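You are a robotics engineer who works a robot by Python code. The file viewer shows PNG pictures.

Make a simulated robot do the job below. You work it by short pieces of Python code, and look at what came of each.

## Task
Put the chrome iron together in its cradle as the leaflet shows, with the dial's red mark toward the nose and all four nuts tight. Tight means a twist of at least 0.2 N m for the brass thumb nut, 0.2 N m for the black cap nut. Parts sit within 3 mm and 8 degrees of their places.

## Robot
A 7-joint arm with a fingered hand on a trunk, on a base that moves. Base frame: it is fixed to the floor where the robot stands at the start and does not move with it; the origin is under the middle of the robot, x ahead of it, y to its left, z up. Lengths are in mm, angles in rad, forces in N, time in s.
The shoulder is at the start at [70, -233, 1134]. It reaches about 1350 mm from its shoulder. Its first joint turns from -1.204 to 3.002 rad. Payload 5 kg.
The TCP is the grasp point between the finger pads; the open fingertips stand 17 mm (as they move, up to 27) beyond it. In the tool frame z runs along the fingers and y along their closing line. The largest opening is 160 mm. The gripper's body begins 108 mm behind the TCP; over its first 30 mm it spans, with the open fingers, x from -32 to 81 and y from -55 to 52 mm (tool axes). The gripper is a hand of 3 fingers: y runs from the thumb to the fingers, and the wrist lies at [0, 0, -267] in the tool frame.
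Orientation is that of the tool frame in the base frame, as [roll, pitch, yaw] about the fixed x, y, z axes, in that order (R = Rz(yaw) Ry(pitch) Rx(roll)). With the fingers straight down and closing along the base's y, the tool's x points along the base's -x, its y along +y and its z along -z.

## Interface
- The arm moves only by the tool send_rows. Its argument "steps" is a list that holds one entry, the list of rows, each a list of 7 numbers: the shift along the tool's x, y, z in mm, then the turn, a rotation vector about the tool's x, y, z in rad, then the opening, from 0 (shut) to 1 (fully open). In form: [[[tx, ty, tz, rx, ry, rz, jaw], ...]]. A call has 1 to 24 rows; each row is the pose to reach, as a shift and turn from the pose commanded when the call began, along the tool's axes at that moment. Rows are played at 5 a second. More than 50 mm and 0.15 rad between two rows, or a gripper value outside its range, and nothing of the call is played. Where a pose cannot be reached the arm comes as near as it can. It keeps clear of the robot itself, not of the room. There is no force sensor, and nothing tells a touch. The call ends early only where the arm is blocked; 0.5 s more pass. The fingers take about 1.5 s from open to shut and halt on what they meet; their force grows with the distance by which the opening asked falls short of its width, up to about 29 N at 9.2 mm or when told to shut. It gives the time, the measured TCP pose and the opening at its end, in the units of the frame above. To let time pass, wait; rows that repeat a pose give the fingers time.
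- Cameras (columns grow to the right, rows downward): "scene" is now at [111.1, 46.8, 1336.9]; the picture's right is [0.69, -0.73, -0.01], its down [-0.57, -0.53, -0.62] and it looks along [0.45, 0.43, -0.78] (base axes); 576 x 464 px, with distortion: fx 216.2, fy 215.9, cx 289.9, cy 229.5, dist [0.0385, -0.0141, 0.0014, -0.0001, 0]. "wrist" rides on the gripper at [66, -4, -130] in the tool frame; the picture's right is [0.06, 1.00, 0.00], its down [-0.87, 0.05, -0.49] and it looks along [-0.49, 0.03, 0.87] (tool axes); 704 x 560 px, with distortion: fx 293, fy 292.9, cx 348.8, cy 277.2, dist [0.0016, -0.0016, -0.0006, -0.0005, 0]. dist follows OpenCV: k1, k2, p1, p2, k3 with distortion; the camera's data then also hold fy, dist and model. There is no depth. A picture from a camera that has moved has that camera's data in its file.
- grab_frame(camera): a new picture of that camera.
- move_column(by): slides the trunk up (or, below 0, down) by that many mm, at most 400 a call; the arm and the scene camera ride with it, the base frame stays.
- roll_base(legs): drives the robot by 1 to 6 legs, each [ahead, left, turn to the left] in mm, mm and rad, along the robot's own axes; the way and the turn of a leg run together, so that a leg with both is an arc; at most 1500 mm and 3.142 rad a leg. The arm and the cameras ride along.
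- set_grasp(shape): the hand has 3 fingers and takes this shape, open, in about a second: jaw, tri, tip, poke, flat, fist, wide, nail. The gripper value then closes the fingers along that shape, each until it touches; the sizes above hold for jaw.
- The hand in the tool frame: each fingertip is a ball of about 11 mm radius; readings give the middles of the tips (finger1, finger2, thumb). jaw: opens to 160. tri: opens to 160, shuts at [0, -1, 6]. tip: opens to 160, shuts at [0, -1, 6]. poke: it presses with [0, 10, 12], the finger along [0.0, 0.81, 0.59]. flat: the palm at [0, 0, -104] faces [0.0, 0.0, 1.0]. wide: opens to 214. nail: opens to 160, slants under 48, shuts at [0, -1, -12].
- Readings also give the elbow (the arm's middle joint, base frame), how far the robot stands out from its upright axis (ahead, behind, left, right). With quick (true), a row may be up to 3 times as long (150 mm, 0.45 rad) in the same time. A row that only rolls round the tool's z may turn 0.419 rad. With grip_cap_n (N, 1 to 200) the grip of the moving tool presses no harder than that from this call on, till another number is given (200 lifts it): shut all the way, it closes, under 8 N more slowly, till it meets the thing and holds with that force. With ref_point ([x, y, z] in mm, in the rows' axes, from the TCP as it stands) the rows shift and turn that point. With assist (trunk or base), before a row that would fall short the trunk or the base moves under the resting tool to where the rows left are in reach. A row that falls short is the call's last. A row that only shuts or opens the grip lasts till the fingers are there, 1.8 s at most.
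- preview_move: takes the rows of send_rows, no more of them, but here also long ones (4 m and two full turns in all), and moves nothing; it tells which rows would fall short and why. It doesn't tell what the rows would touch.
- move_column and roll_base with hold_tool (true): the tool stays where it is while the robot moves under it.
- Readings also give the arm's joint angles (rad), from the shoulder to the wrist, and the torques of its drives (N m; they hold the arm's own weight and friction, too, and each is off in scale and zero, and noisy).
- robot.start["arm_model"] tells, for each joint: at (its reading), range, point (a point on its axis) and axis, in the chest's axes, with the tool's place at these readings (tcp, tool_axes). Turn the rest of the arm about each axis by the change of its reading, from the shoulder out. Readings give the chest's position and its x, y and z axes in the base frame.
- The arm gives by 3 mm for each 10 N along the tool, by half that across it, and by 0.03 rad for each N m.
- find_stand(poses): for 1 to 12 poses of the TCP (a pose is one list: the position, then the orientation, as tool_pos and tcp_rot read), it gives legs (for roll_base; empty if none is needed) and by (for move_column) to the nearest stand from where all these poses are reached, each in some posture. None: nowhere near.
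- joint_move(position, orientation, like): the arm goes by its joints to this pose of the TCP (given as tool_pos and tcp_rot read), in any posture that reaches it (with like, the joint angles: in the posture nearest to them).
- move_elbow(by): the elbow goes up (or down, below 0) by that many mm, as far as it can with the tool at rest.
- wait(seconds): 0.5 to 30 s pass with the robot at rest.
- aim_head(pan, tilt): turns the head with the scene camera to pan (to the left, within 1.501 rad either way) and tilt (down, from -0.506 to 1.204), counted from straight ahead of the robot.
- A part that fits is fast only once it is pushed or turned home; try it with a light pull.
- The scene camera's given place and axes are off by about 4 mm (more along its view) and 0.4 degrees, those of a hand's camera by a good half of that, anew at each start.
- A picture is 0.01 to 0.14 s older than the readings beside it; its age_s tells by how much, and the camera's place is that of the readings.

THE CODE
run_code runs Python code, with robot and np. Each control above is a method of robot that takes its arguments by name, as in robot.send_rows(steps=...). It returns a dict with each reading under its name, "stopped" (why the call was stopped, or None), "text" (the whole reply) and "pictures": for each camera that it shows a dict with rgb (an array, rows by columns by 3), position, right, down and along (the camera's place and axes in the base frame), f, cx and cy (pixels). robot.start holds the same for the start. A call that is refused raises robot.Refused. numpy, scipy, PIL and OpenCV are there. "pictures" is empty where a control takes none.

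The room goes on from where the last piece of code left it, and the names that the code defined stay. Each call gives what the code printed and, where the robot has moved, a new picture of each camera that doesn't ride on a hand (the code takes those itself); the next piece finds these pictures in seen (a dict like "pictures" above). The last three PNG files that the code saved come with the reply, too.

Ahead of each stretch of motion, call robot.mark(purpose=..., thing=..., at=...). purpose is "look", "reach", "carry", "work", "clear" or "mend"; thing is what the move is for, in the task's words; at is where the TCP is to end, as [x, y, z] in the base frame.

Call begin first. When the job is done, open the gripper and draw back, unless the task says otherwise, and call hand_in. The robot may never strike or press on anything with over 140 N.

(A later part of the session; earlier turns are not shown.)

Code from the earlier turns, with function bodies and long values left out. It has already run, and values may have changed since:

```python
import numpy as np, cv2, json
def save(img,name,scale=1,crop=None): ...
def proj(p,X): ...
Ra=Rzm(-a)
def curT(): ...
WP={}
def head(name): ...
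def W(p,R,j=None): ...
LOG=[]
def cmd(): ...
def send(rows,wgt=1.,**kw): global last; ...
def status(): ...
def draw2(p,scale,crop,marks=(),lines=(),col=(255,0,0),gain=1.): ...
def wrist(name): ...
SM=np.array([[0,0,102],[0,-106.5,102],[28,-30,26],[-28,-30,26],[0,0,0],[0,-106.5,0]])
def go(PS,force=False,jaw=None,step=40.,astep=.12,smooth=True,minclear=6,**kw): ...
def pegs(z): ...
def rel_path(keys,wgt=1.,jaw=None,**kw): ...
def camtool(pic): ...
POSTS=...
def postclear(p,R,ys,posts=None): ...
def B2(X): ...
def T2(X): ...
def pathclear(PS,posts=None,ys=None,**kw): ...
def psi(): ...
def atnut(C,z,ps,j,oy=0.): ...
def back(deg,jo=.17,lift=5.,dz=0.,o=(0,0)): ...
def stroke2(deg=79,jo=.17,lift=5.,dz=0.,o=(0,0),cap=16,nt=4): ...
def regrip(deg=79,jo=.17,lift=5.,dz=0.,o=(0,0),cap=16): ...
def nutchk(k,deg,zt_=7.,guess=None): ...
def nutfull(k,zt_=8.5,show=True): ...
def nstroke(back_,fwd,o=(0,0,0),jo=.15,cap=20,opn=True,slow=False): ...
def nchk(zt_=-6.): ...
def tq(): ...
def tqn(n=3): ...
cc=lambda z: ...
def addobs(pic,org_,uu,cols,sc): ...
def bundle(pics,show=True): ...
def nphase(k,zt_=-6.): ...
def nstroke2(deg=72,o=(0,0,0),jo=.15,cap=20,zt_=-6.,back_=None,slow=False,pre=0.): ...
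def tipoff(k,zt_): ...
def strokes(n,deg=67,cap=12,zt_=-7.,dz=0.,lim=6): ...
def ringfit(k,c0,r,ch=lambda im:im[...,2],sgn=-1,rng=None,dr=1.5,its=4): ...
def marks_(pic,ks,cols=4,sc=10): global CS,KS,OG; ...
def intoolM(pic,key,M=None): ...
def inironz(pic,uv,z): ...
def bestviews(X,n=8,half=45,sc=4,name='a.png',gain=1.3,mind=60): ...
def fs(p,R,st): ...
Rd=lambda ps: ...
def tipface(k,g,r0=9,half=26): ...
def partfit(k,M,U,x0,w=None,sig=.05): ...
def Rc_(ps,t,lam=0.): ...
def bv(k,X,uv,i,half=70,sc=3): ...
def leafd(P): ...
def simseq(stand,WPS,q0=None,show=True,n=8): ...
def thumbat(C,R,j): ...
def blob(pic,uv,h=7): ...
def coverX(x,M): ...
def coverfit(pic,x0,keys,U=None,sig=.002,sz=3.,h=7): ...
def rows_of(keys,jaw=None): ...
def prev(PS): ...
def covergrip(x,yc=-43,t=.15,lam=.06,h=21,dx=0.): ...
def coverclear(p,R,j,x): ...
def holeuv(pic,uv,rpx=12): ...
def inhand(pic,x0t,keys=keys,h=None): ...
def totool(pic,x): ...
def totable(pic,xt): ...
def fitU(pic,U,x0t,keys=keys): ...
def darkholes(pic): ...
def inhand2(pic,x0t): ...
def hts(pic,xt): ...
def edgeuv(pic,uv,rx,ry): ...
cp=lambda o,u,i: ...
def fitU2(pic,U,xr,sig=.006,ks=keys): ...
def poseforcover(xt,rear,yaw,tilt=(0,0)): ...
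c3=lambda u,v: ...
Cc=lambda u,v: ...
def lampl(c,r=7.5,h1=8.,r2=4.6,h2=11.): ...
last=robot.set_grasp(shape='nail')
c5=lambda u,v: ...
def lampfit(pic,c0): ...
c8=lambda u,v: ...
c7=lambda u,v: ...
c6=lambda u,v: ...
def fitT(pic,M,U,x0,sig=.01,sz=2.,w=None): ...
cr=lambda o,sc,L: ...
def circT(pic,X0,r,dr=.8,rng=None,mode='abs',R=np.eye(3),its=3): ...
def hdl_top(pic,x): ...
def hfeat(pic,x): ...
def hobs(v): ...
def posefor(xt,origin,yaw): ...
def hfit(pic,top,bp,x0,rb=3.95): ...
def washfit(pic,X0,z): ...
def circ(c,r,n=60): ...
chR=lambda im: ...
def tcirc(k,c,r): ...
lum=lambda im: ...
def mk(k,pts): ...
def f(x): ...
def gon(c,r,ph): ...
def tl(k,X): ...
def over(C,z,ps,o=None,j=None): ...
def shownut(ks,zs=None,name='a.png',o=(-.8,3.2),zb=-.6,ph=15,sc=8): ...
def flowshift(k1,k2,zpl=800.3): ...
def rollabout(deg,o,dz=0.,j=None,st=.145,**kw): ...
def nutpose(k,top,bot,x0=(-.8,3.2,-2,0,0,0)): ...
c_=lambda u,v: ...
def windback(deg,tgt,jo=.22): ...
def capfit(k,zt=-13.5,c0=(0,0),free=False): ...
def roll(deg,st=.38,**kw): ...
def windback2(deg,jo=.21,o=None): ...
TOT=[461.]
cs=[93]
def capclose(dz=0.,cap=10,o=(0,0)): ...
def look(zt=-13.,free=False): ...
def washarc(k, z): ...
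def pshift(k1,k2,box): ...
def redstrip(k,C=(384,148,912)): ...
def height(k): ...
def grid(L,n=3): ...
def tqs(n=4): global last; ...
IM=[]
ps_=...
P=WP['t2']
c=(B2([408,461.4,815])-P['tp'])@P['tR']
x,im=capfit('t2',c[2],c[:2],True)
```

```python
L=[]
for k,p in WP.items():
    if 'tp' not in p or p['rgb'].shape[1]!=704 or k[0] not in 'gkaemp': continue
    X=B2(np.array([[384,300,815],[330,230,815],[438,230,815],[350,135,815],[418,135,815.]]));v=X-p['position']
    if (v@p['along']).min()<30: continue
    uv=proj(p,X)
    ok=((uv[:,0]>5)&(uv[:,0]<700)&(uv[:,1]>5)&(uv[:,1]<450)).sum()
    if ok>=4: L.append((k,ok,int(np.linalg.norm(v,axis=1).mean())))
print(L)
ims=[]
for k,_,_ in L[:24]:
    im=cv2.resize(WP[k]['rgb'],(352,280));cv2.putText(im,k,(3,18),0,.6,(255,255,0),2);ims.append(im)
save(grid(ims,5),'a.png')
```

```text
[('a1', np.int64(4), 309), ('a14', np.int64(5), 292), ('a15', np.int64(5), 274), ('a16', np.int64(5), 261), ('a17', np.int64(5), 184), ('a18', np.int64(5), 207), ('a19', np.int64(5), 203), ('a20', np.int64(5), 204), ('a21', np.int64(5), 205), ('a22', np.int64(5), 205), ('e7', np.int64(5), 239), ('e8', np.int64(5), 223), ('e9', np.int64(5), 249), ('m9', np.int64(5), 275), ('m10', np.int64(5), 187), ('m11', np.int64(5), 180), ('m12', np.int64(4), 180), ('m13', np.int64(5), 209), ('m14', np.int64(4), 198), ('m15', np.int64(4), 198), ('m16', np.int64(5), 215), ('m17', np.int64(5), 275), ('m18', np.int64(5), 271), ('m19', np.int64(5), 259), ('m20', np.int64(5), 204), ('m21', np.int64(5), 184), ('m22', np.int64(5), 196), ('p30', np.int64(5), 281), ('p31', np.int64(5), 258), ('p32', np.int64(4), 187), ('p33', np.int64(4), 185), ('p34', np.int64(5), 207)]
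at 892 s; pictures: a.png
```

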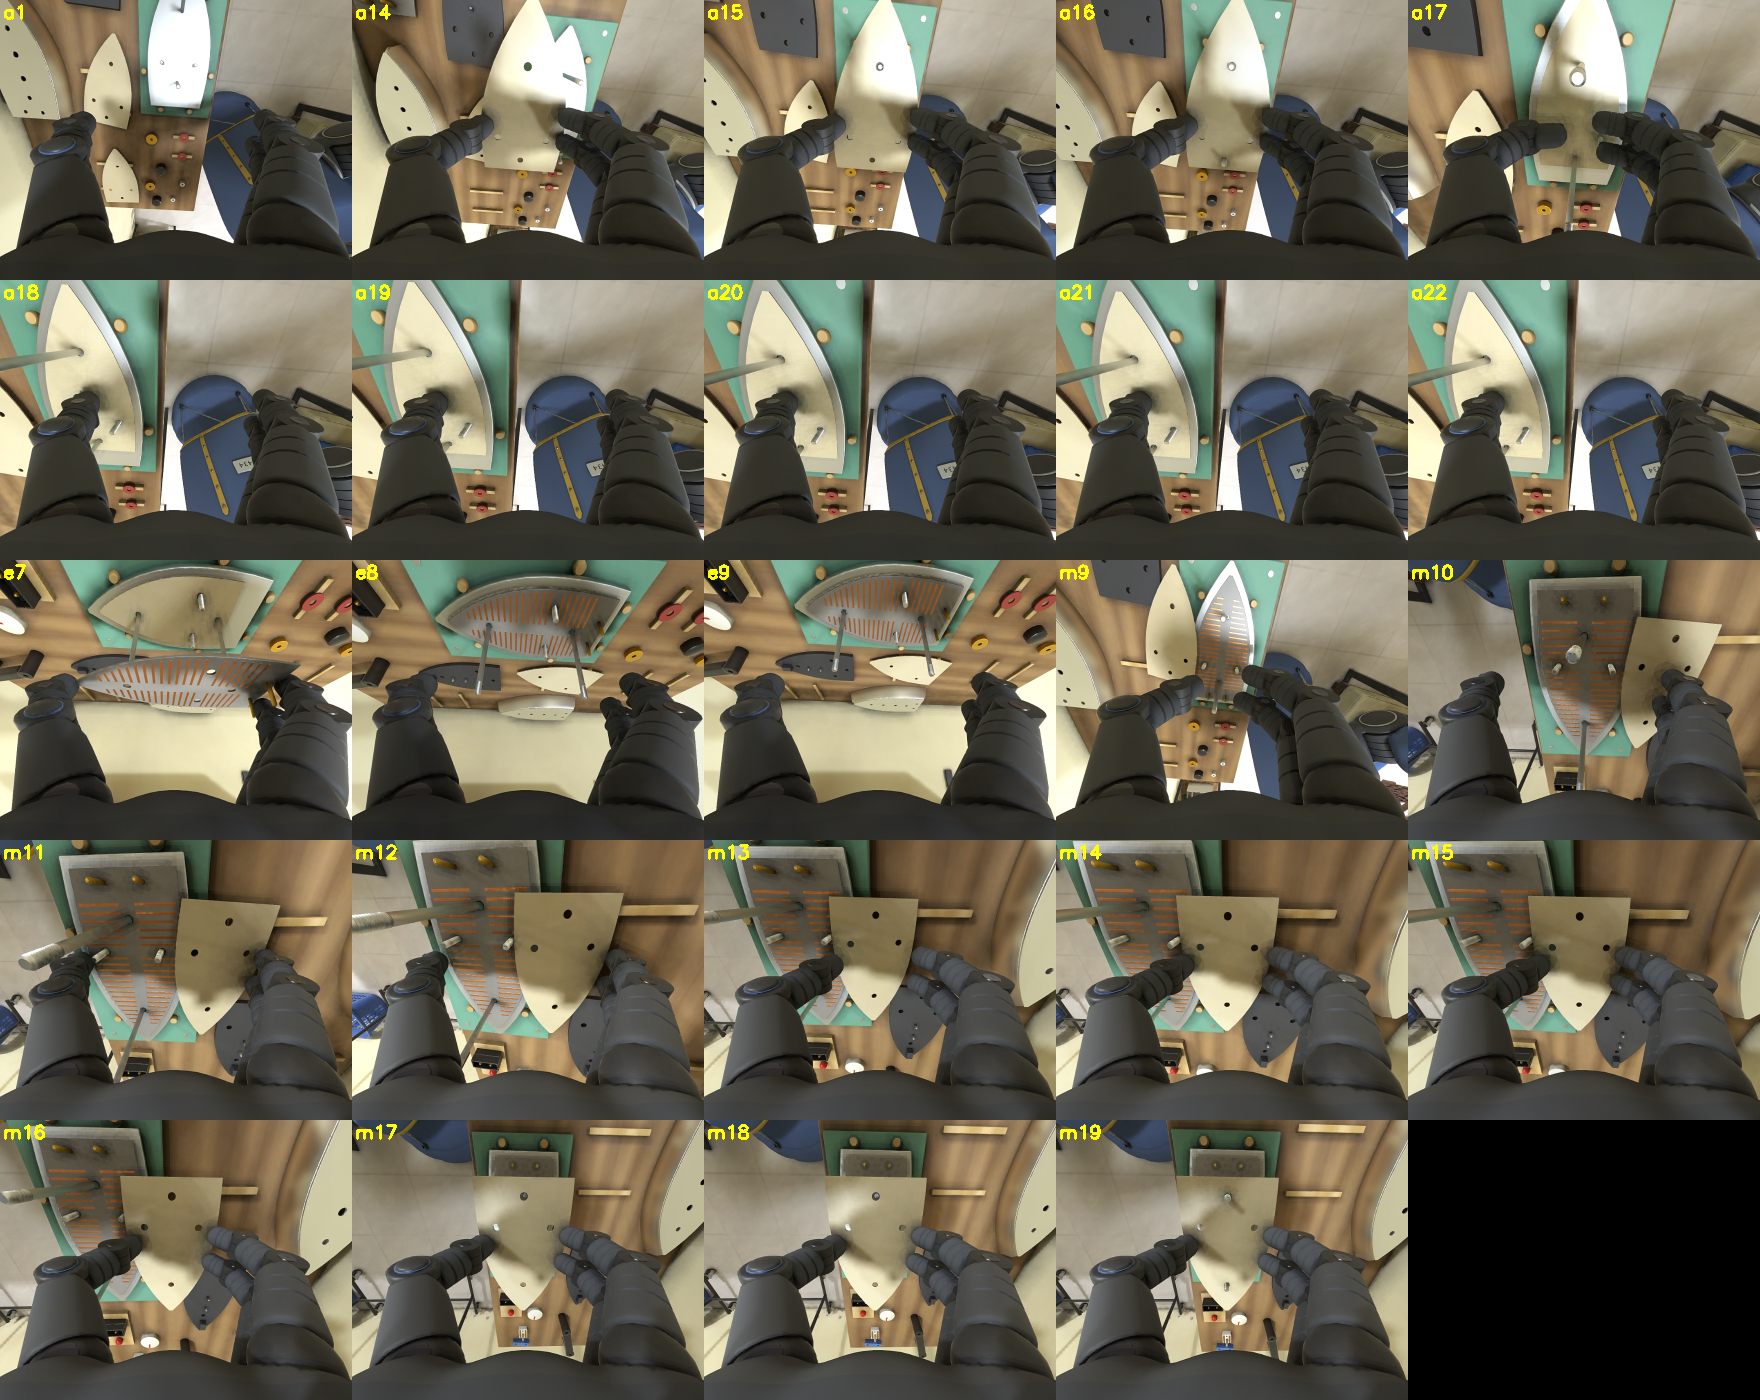

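```python
def ortho(k,z,n0,n1,l0,l1,s=5,gain=1.3):
    nn,ll=np.meshgrid(np.arange(n0,n1,1/s),np.arange(l1,l0,-1/s));uv=proj(camtool(k),B2(np.c_[nn.ravel(),ll.ravel(),np.full(nn.size,z)])).reshape(nn.shape+(2,)).astype(np.float32)
    im=cv2.remap(WP[k]['rgb'],uv[...,0],uv[...,1],cv2.INTER_CUBIC);im=(255*(im/255.)**(1/gain)).astype(np.uint8)
    for n in range(int(np.ceil(n0/10)*10),int(n1),10): cv2.line(im,(int((n-n0)*s),0),(int((n-n0)*s),8),(255,0,0),1)
    for l in range(int(np.ceil(l0/10)*10),int(l1),10): cv2.line(im,(0,int((l1-l)*s)),(8,int((l1-l)*s)),(255,0,0),1)
    cv2.putText(im,k,(12,28),0,.6,(255,255,0),2);return im
print({k:v.round(1) for k,v in pegs(819).items()}) if False else None
print(SM[:12] if len(SM)>12 else SM)
save(np.hstack([ortho(k,818.5,315,455,70,320,4) for k in ('m17','a17','e7')]),'a.png')
```

```text
[[   0.     0.   102. ]
 [   0.  -106.5  102. ]
 [  28.   -30.    26. ]
 [ -28.   -30.    26. ]
 [   0.     0.     0. ]
 [   0.  -106.5    0. ]]
at 892 s; pictures: a.png
```

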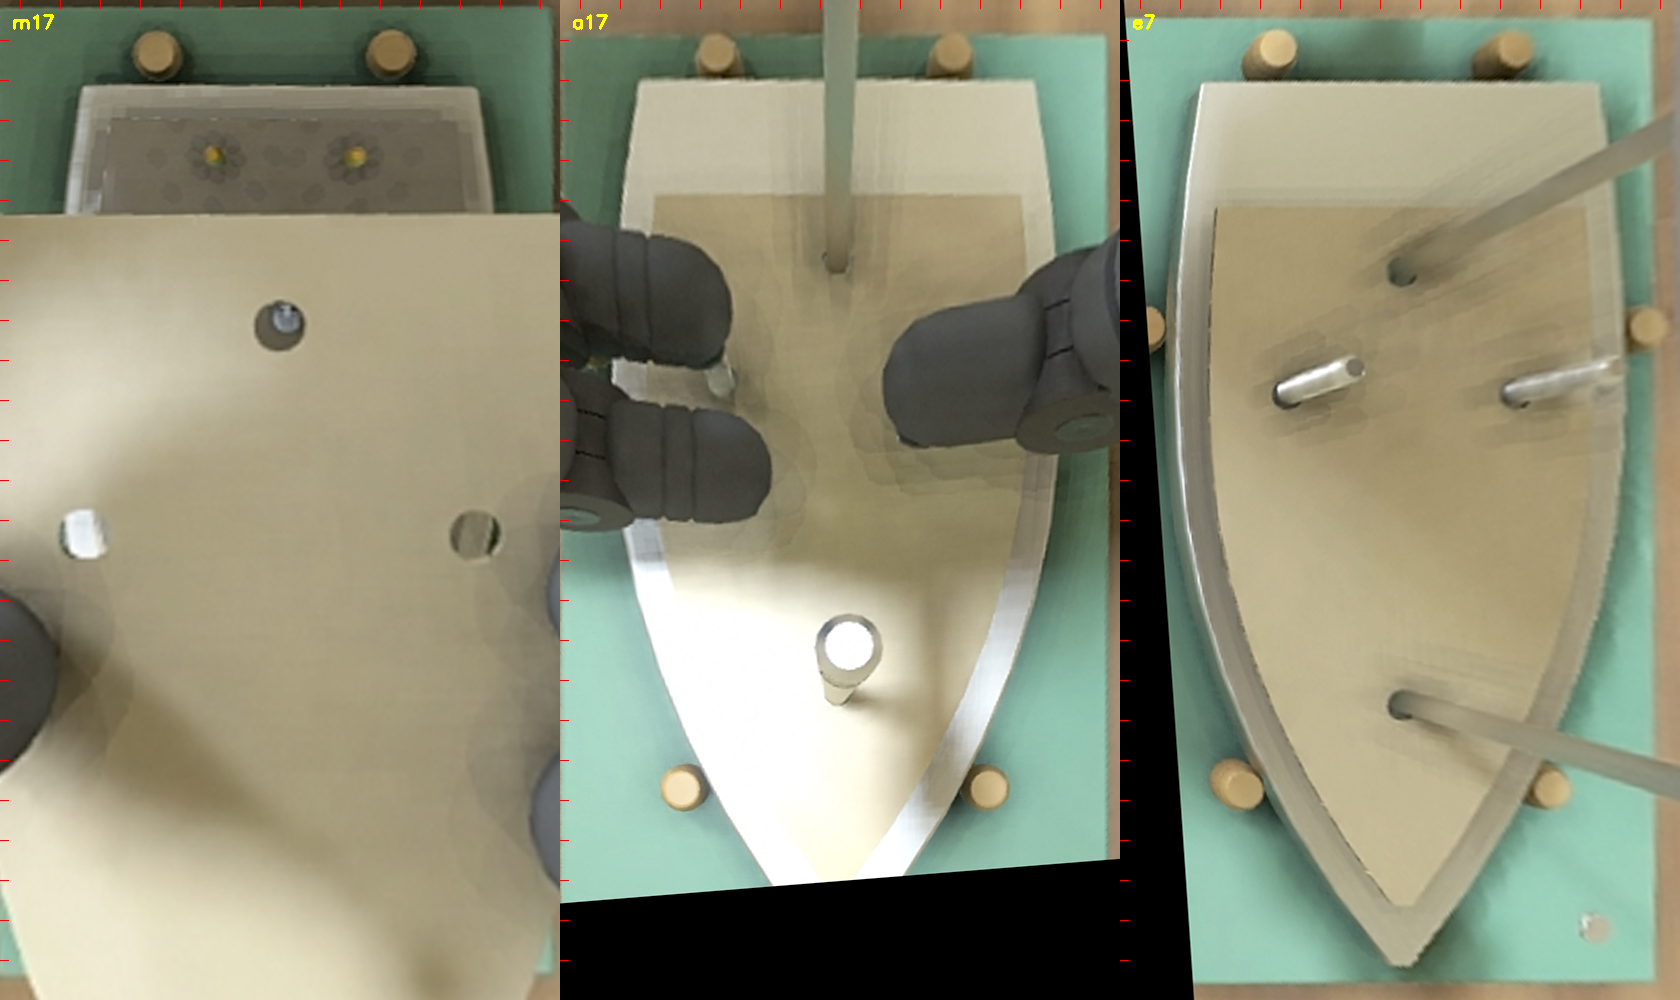

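```python
A_=[ortho('m17',818.5,340,370,290,318,14),ortho('m10',818.5,340,370,290,318,14),ortho('a17',818.5,333,363,108,136,14),ortho('a17',818.5,405,435,108,136,14),ortho('e7',818.5,333,363,108,136,14),ortho('e7',818.5,425,455,224,252,14),ortho('a18',818.5,333,363,108,136,14),ortho('v63',818.5,340,370,290,318,14)]
save(grid(A_,4),'a.png')
for k in ('m17','m10','a17','e7','a18','v63','v89'):print(k,T2(camtool(k)['position']).round(0))
```

```text
m17 [ 381.  268. 1077.]
m10 [391. 262. 981.]
a17 [382. 140. 975.]
e7 [ 254.  185. 1007.]
a18 [296. 127. 974.]
v63 [334. 440. 945.]
v89 [ 446.  169. 1051.]
at 892 s; pictures: a.png
```

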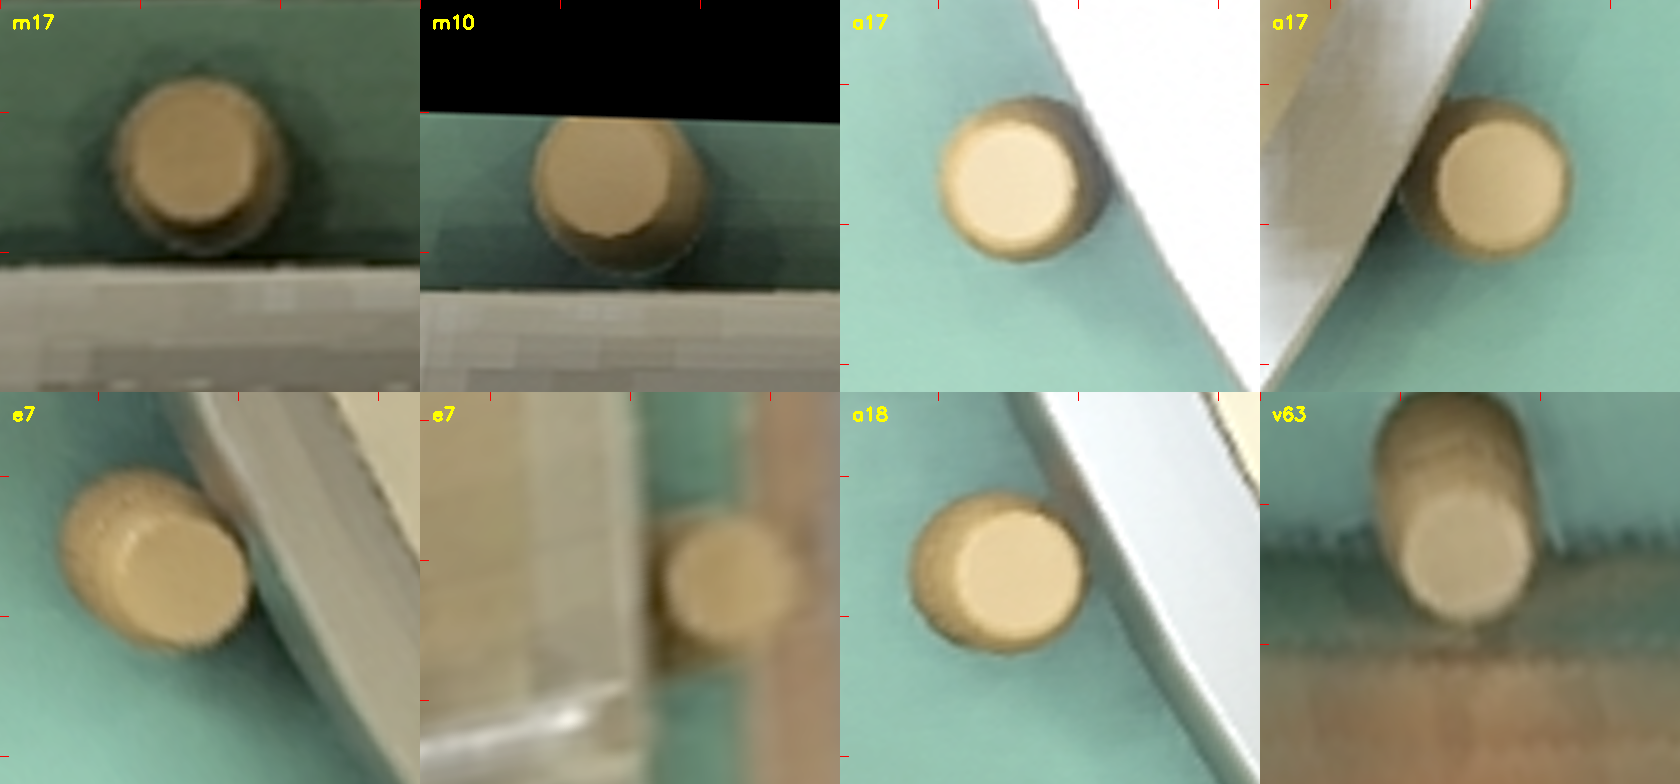

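```python
POSTS['capf']=(383.5,145.5,927.5,13.6);POSTS['rear']=(383.7,251.8,922,3);POSTS['postr']=(383.7,251.8,912.5,11)
C2=np.array([416.3,569.8]);ps2=113.8
PS=[W([382.2,148,936],Rd(-9),.23),W([384,175,952],Rd(0),.23),W([394,330,950],Rd(45),.23),W([410,510,905],Rd(98),.23),atnut(C2,845,ps2,.23,2.),atnut(C2,821,ps2,.23,2.)]
L=pathclear(PS,step=42,astep=.14)
print(postclear(np.r_[C2,801.],Rd(ps2),(29.4,29.4,31)))
```

```text
{'front': (27.3, 36, 0), 'capf': (14.8, 18, 0)}
rows 18 err 0.0 clear min 81 end 93 q end [ 2.61 -0.17 -1.6   2.08 -0.73  0.72  1.31] | every row is in reach
{'rear': (243.8, 47), 'front': (345.8, 47), 'plugn': (207.0, 47), 'plugf': (200.7, 47), 'postr': (235.8, 47), 'postf': (337.8, 47), 'stick1a': (153.3, 45), 'stick1b': (141.1, 46), 'stick2a': (97.2, 44), 'stick2b': (113.8, 43), 'stick3': (59.5, 44), 'stick4': (30.1, 41), 'capf': (337.6, 47)}
at 892 s; pictures: scene
```

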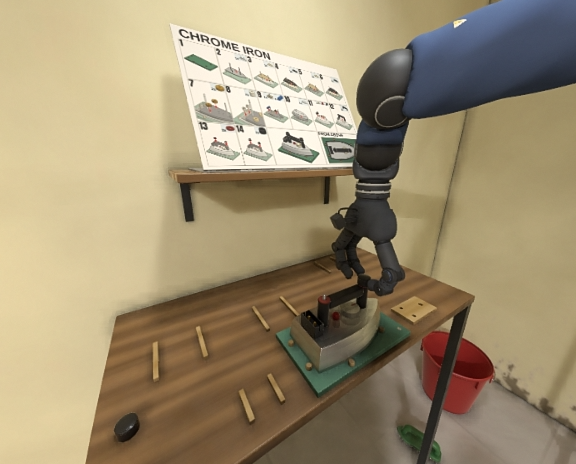

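```python
robot.mark(purpose='reach',thing='black cap nut',at=B2([417,568,800]).tolist())
go(PS,step=42,astep=.14)
k='v130';cs[0]=131;p=wrist(k);x,im=capfit(k,5.5,(0,1.5),True);print(x,T2(cmd()[0]))
save(np.hstack([draw2(camtool(k),8,(305,205,395,295),lines=[tl(k,gon([x[0],x[1],5.5],13.4,x[2])),tl(k,gon([x[0],x[1],20.5],13.6,x[2]))],col=(0,255,0),gain=1.8),draw2(camtool(k),8,(305,205,395,295),gain=1.8)]),'a.png')
```

```text
rows 18 err 0.0 clear min 81 end 93 q end [ 2.61 -0.17 -1.6   2.08 -0.73  0.72  1.31] | every row is in reach
t 896.5 tcp [420.6 568.3 820. ] z [ 0.002 -0.002 -1.   ] y [-0.401  0.916 -0.003] meas-cmd [ 0.7  0.5 -0.3] [ 0.3 -0.2  3.2] open 37.6 
   q [2.613, -0.176, -1.602, 2.082, -0.737, 0.717, 1.304] tq [24.36, 23.38, 10.22, -10.82, 0.05, -0.22, -0.07] clear 92 
[ 3.613  2.928 16.89 ] [419.898 567.855 820.3  ]
at 896 s; pictures: scene, a.png
```

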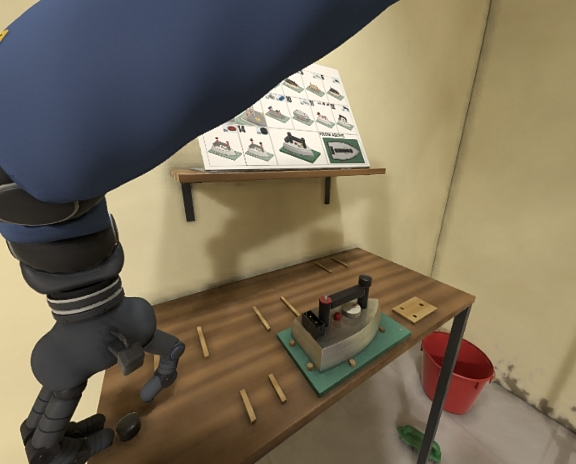

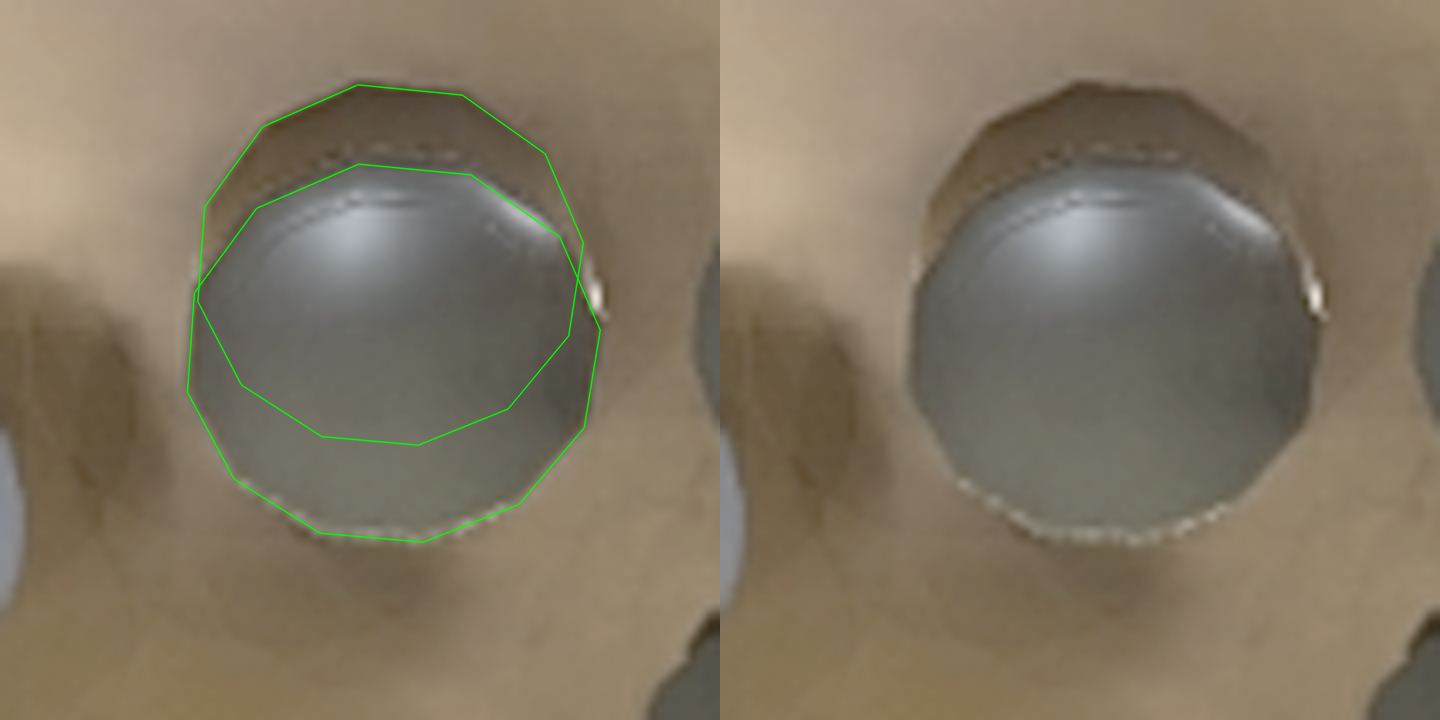

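```python
send([[3.6,0.3,5,0,0,.02,.23],[4.1,0.4,14,0,0,.03,.22],[4.1,0.4,18.5,0,0,.03,.21],[4.1,0.4,20.7,0,0,.03,.2]]);status()
IM=[];look(-15.6,free=True)
send([[0,0,0,0,0,0,.05]]*4,grip_cap_n=6);status()
x=look(-15.6);print(last['fingertips'])
save(np.hstack([draw2(camtool(k),7,(305,215,400,315),lines=[tl(k,gon([-.8,3.2,-15.6],13.4,15)),tl(k,gon([-.8,3.2,-.6],13.6,15))],col=(0,255,0),gain=1.8) for k in ('v131','v132')]),'a.png')
```

```text
t 897.8 tcp [417.1 566.1 799.4] z [ 0.001 -0.002 -1.   ] y [-0.371  0.929 -0.003] meas-cmd [ 0.7 -0.3 -0.1] [0.1 0.8 1. ] open 31.7 
   q [2.595, -0.187, -1.616, 2.107, -0.724, 0.679, 1.351] tq [24.31, 25.8, 11.09, -10.1, -0.02, -0.11, -0.15] clear 71 
v131 t 897.8 psi 111.7 tot 1865.0 nut [-1.53  3.54 14.54] tq [-0.02 -0.11 -0.15] rot err [0.1 0.8 1. ] z 799.5 tips [26.6, 26.0, -28.5] 
t 899.3 tcp [417.1 566.2 799.4] z [ 0.001 -0.002 -1.   ] y [-0.371  0.929 -0.003] meas-cmd [ 0.4 -0.2 -0.1] [0.2 0.7 1.2] open 16.7 
   q [2.595, -0.187, -1.616, 2.107, -0.724, 0.677, 1.349] tq [24.42, 24.43, 11.37, -10.68, 0.03, 0.12, -0.07] clear 71 
v132 t 899.3 psi 111.7 tot 1865.0 nut [-0.88  2.35 13.2 ] tq [ 0.03  0.12 -0.07] rot err [0.2 0.7 1.2] z 799.5 tips [17.7, 18.5, -21.3] 
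[[15.1, 17.7, -12.4], [-15.0, 18.5, -11.8], [-0.1, -21.3, -13.6]]
at 899 s; pictures: scene, a.png
```

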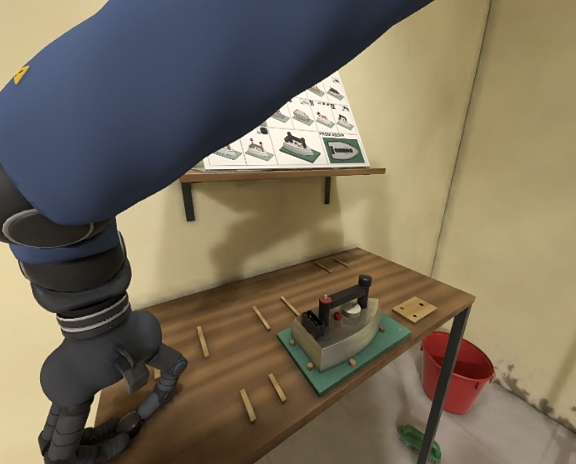

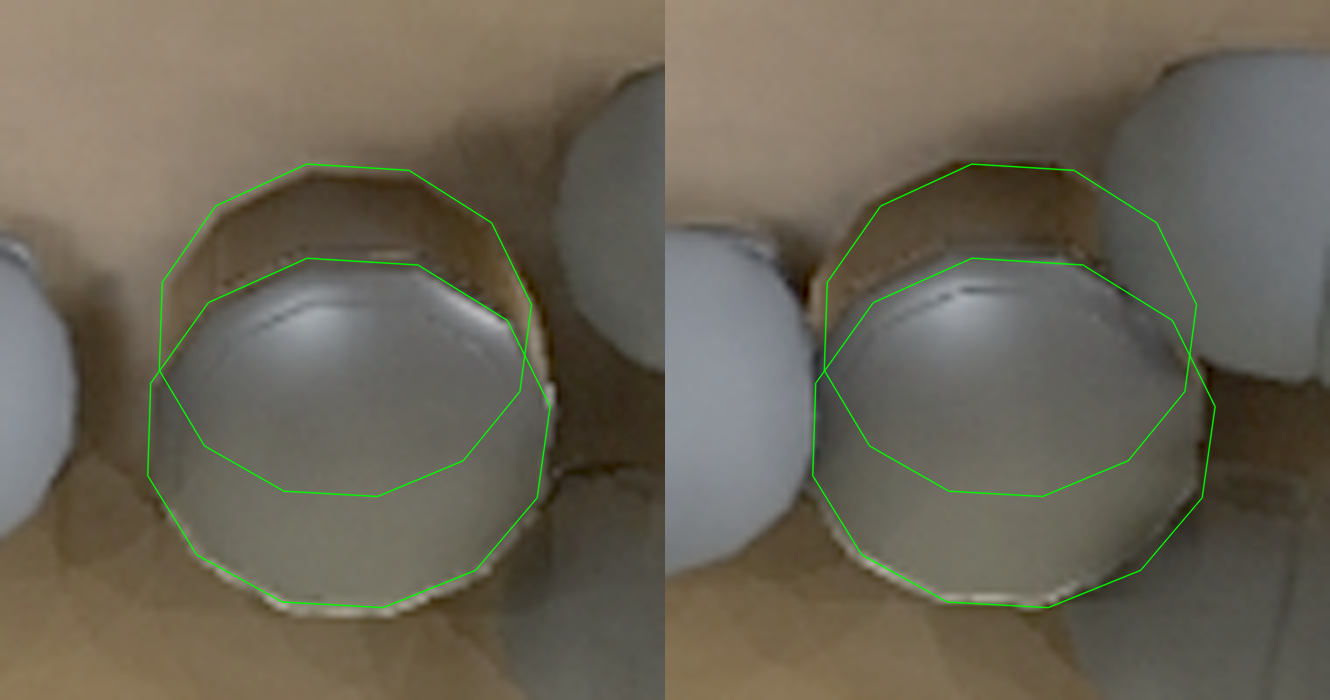

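```python
robot.mark(purpose='carry',thing='black cap nut',at=B2([386,252.5,917]).tolist())
rel_path([((0,0,5),),((0,0,13),),((0,0,23),),((0,0,36),)])
x=look(-15.6)
if abs(x[0]+.9)<.6 and abs(x[1]-2.4)<.8:
    NO=np.array([-.6,2.4,0]);SR=np.array([383.7,251.8]);mc=T2(curT()[0]-cmd()[0])
    PS=[over([413,550,],880,122),over([402,440],940,155),over([388,300],955,192),over(SR+mc[:2],946+mc[2],200)]
    L=pathclear(PS,ys=(19,19,21),step=38,astep=.13)
    go(PS,step=38,astep=.13)
    x=look(-15.6);k='v%d'%(cs[0]-1);print(T2(cmd()[0]))
    save(np.hstack([draw2(camtool(k),7,(305,195,400,315),lines=[tl(k,gon([-.6,2.4,-15.6],13.4,14)),tl(k,gon([-.6,2.4,-.6],13.6,14)),tcirc(k,[-.6,2.4,33.5],11),tcirc(k,[-.6,2.4,33.5],3)],col=(0,255,0),gain=1.8),draw2(camtool(k),7,(305,195,400,315),gain=1.8)]),'a.png')
```

```text
t 900.7 tcp [416.5 567.4 834.9] z [ 0.003 -0.002 -1.   ] y [-0.371  0.929 -0.003] meas-cmd [-0.1  0.9 -0.4] [ 0.9 -1.   0.8] open 16.7 
   q [2.62, -0.154, -1.588, 2.082, -0.747, 0.742, 1.33] tq [22.99, 22.62, 10.73, -11.25, -0.11, -0.06, -0.1] clear 107 
v133 t 900.7 psi 111.7 tot 1865.0 nut [-0.46  2.52 11.  ] tq [-0.11 -0.06 -0.1 ] rot err [ 0.9 -1.   0.8] z 835.3 tips [17.7, 18.5, -21.3] 
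{'rear': (29.8, 0, 13)}
rows 14 err 0.0 clear min 73 end 88 q end [ 2.87  0.2  -2.16  2.1  -0.61  0.96 -0.77] | every row is in reach
rows 14 err 0.0 clear min 73 end 88 q end [ 2.87  0.2  -2.16  2.1  -0.61  0.96 -0.77] | every row is in reach
t 903.9 tcp [386.5 251.7 945.7] z [-0.009  0.001 -1.   ] y [-0.938 -0.346  0.008] meas-cmd [ 0.1 -0.2 -0.2] [1.6 6.6 4.1] open 16.3 
   q [2.707, 0.265, -1.95, 2.072, -0.93, 0.929, -0.867] tq [31.63, 5.75, 11.98, -12.15, -0.17, -0.2, -0.02] clear 86 
v134 t 903.9 psi -159.8 tot 1865.0 nut [-0.02  2.31 12.99] tq [-0.17 -0.2  -0.02] rot err [1.6 6.6 4.1] z 945.9 tips [17.8, 18.5, -21.3] 
[386.41  251.951 945.88 ]
at 904 s; pictures: scene, a.png
```

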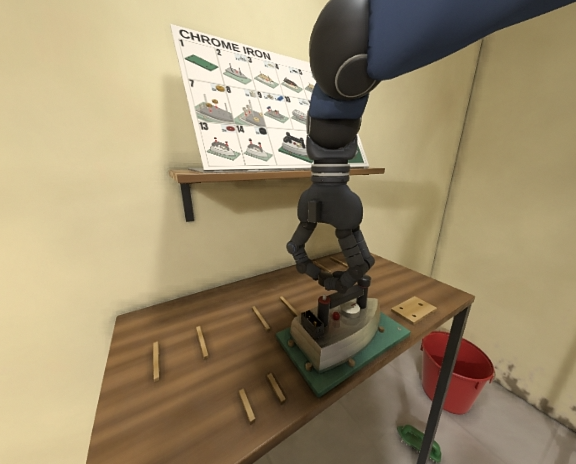

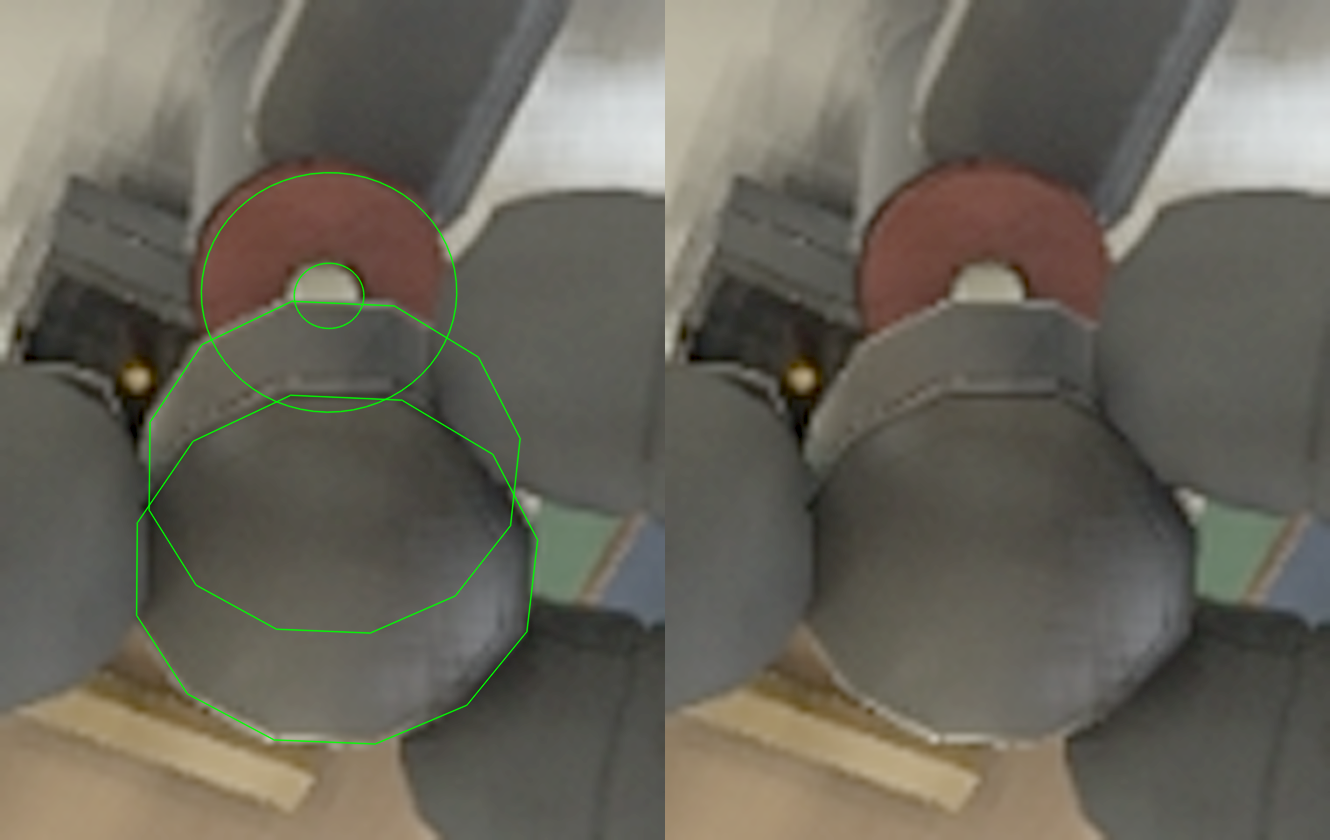

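```python
IM=[]
send([[0,-.25,z,0,0,0,.05] for z in (10,18,22.5,26,29)]);status()
x=look(-15.6);k='v%d'%(cs[0]-1);print(T2(cmd()[0]))
shownut(['v134',k],[33.5,4.5],o=(-.5,2.3),ph=13)
```

```text
t 905.4 tcp [385.7 253.  917.6] z [-0.003 -0.004 -1.   ] y [-0.94  -0.342  0.005] meas-cmd [-0.7  0.8  0.6] [-3.4  1.3  0.4] open 16.2 
   q [2.669, 0.262, -1.944, 2.107, -0.92, 0.871, -0.834] tq [31.61, 5.29, 11.48, -12.81, -0.05, -0.12, -0.02] clear 97 
v135 t 905.4 psi -160.0 tot 1865.0 nut [-0.27  2.11 11.46] tq [-0.05 -0.12 -0.02] rot err [-3.4  1.3  0.4] z 917.0 tips [17.8, 18.5, -21.3] 
[386.424 252.204 917.04 ]
at 906 s; pictures: scene, a.png
```

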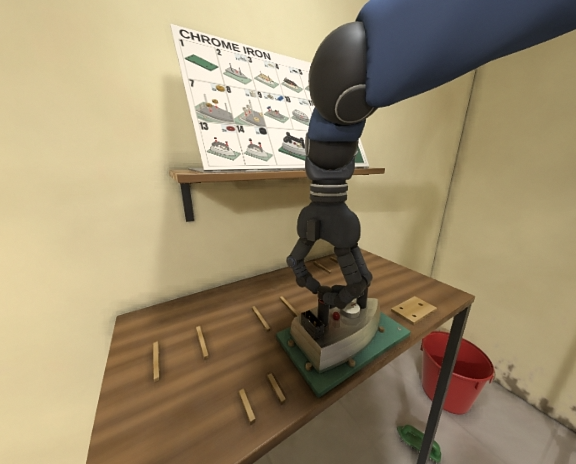

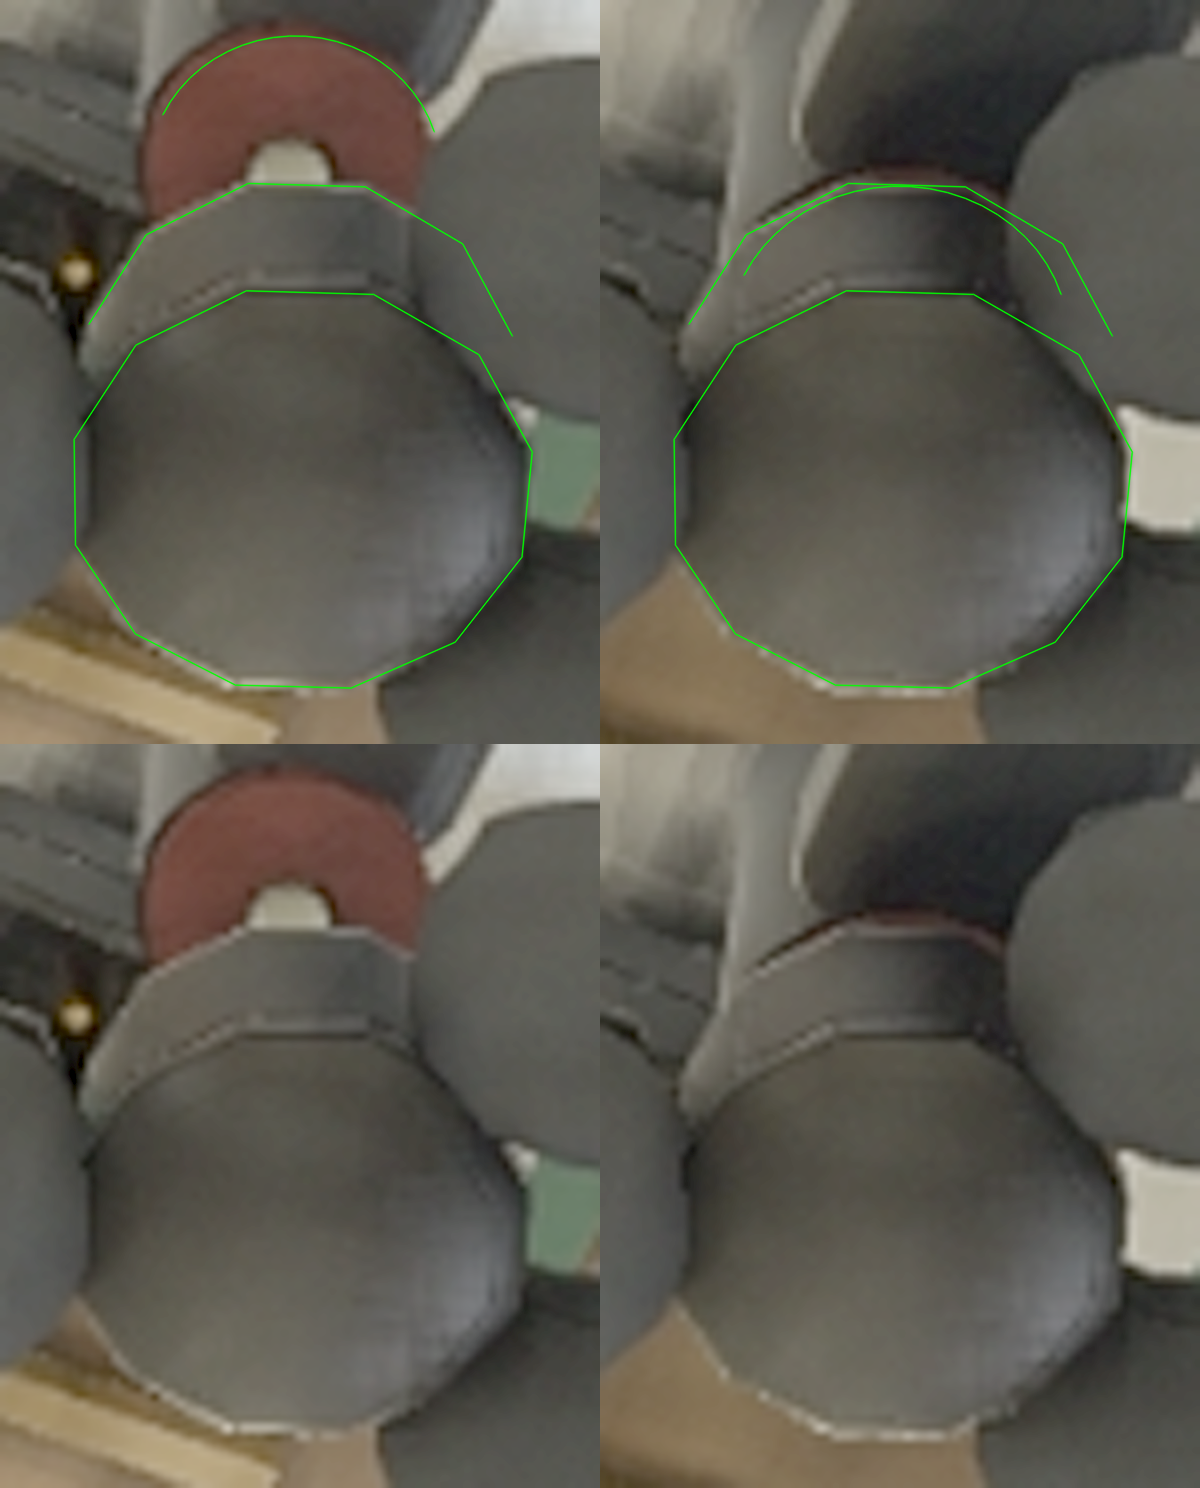

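```python
robot.mark(purpose='work',thing='black cap nut',at=B2([384,252,914]).tolist())
rollabout(190,np.array([-.9,2.2]),dz=1.0,grip_cap_n=8);TOT[0]=190.
x=look(-15.6);k='v%d'%(cs[0]-1);print(T2(cmd()[0]))
shownut(['v135',k],[4.5,3.5],o=(-.5,2.3),ph=13)
```

```text
t 911.0 tcp [381.8 253.1 917.3] z [ 0.002 -0.001 -1.   ] y [0.984 0.178 0.002] meas-cmd [0.1 0.3 1.2] [ 0.3 -3.7  5.3] open 15.8 
   q [2.454, 0.314, -1.684, 2.101, -1.236, 0.799, 2.419] tq [36.38, 3.53, 13.54, -11.26, 0.02, 0.17, -0.11] clear 102 
psi 10.3
v136 t 911.0 psi 10.3 tot 190.0 nut [-1.36  2.53 10.28] tq [ 0.02  0.17 -0.11] rot err [ 0.3 -3.7  5.3] z 916.1 tips [17.8, 18.5, -21.3] 
[381.731 252.809 916.07 ]
at 911 s; pictures: scene, a.png
```

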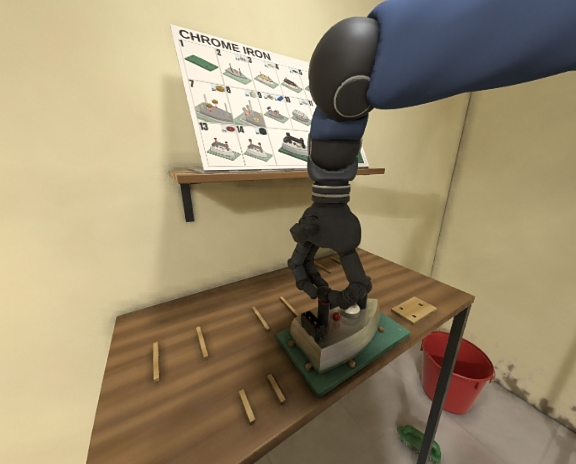

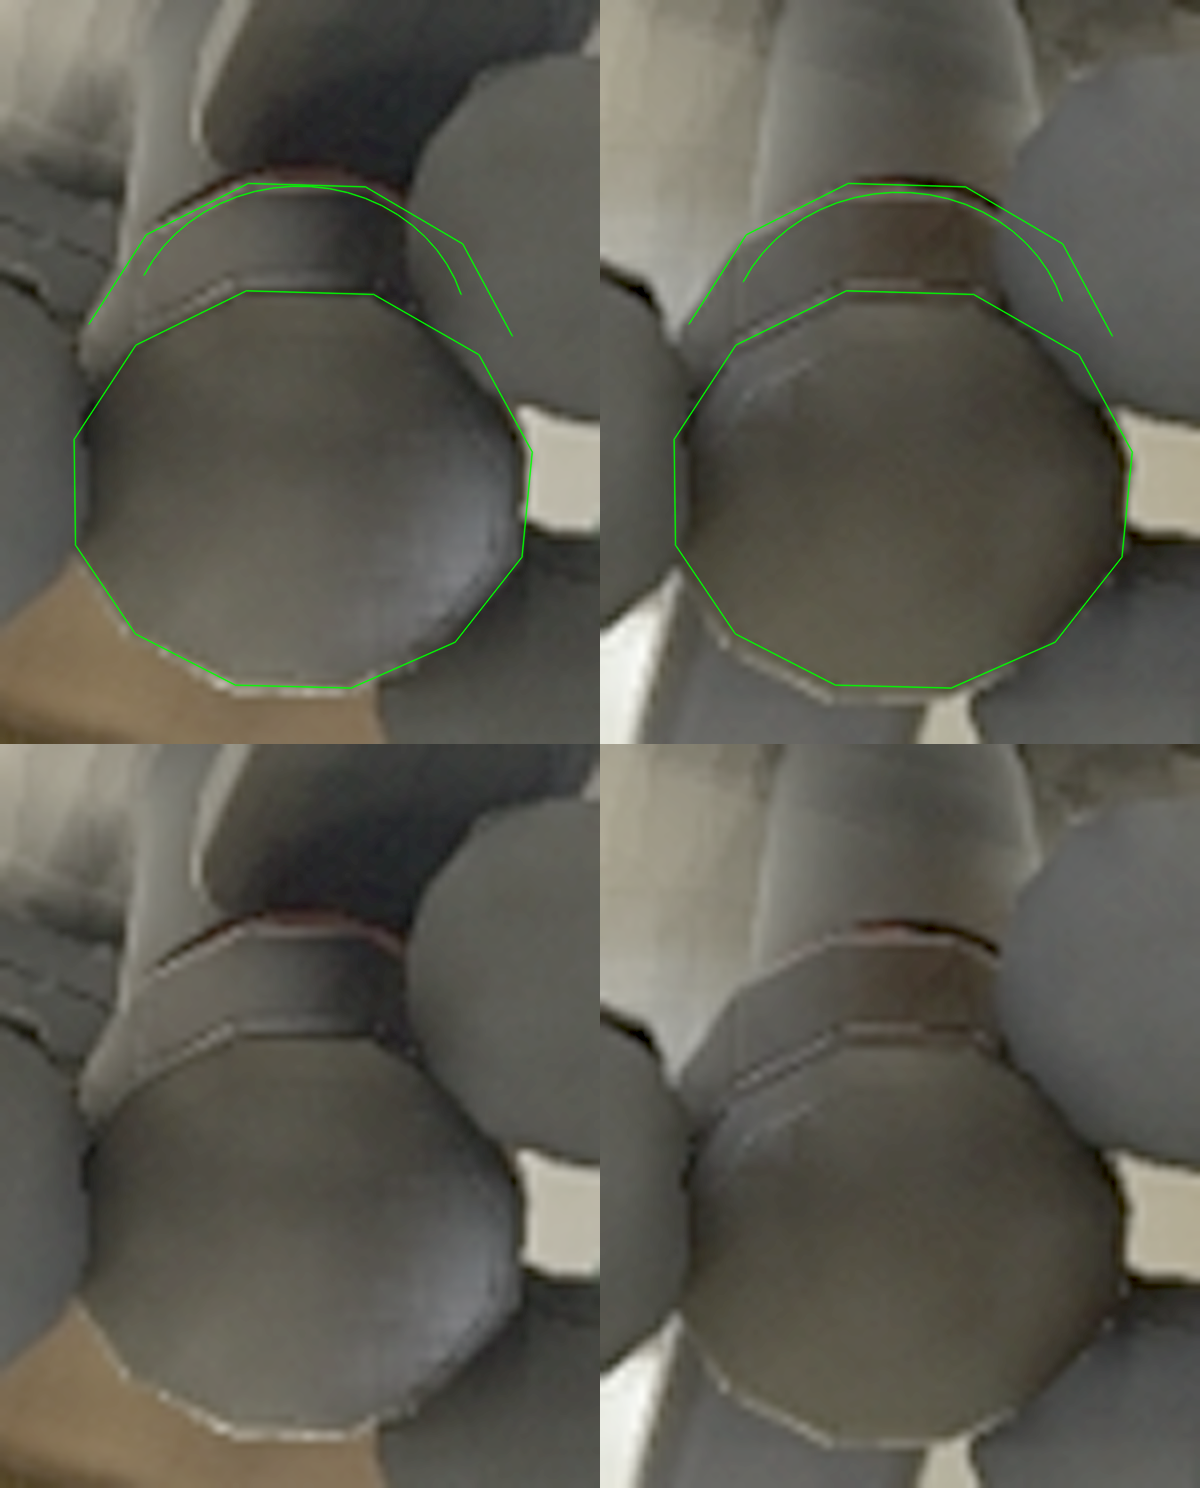

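```python
IM=[]
windback(270,[384.0,253.0,918.1],jo=.21)
x=look(-14.7,free=True);KR='v%d'%(cs[0]-1);head('h64')
capclose(0,10);a0=look(-14.7);roll(285);TOT[0]+=285;a1=look(-14.)
print(last['joint torques'],T2(curT()[0]-cmd()[0]))
save(grid(IM),'a.png')
```

```text
t 918.8 tcp [383.8 253.5 918.3] z [-0.001 -0.002 -1.   ] y [ 0.179 -0.984  0.002] meas-cmd [-0.2  0.5  0.2] [-0.7 -1.2  6.1] open 31.8 
   q [2.724, 0.248, -2.005, 2.114, -0.829, 0.887, -2.211] tq [30.38, 5.57, 10.97, -13.46, -0.15, -0.05, 0.02] clear 83 
psi -79.7
v137 t 918.8 psi -79.7 tot 190.0 nut [ 0.93 -1.57 23.3 ] tq [-0.15 -0.05  0.02] rot err [-0.7 -1.2  6.1] z 918.1 tips [26.7, 27.1, -28.7] 
v138 t 920.5 psi -79.8 tot 190.0 nut [ 1.26  0.97 21.8 ] tq [-1.31 -0.79  0.02] rot err [-1.7 -1.4  4.1] z 918.1 tips [17.0, 18.6, -22.3] 
v139 t 924.7 psi -4.7 tot 475.0 nut [ 2.01  1.28 13.18] tq [-0.77 -2.29 -0.04] rot err [-1.8 -1.   6.1] z 918.1 tips [17.0, 18.6, -20.4] 
[32.17, 4.63, 11.06, -13.51, -0.77, -2.29, -0.04] [-1.734  1.168  1.573]
at 925 s; pictures: scene, a.png
```

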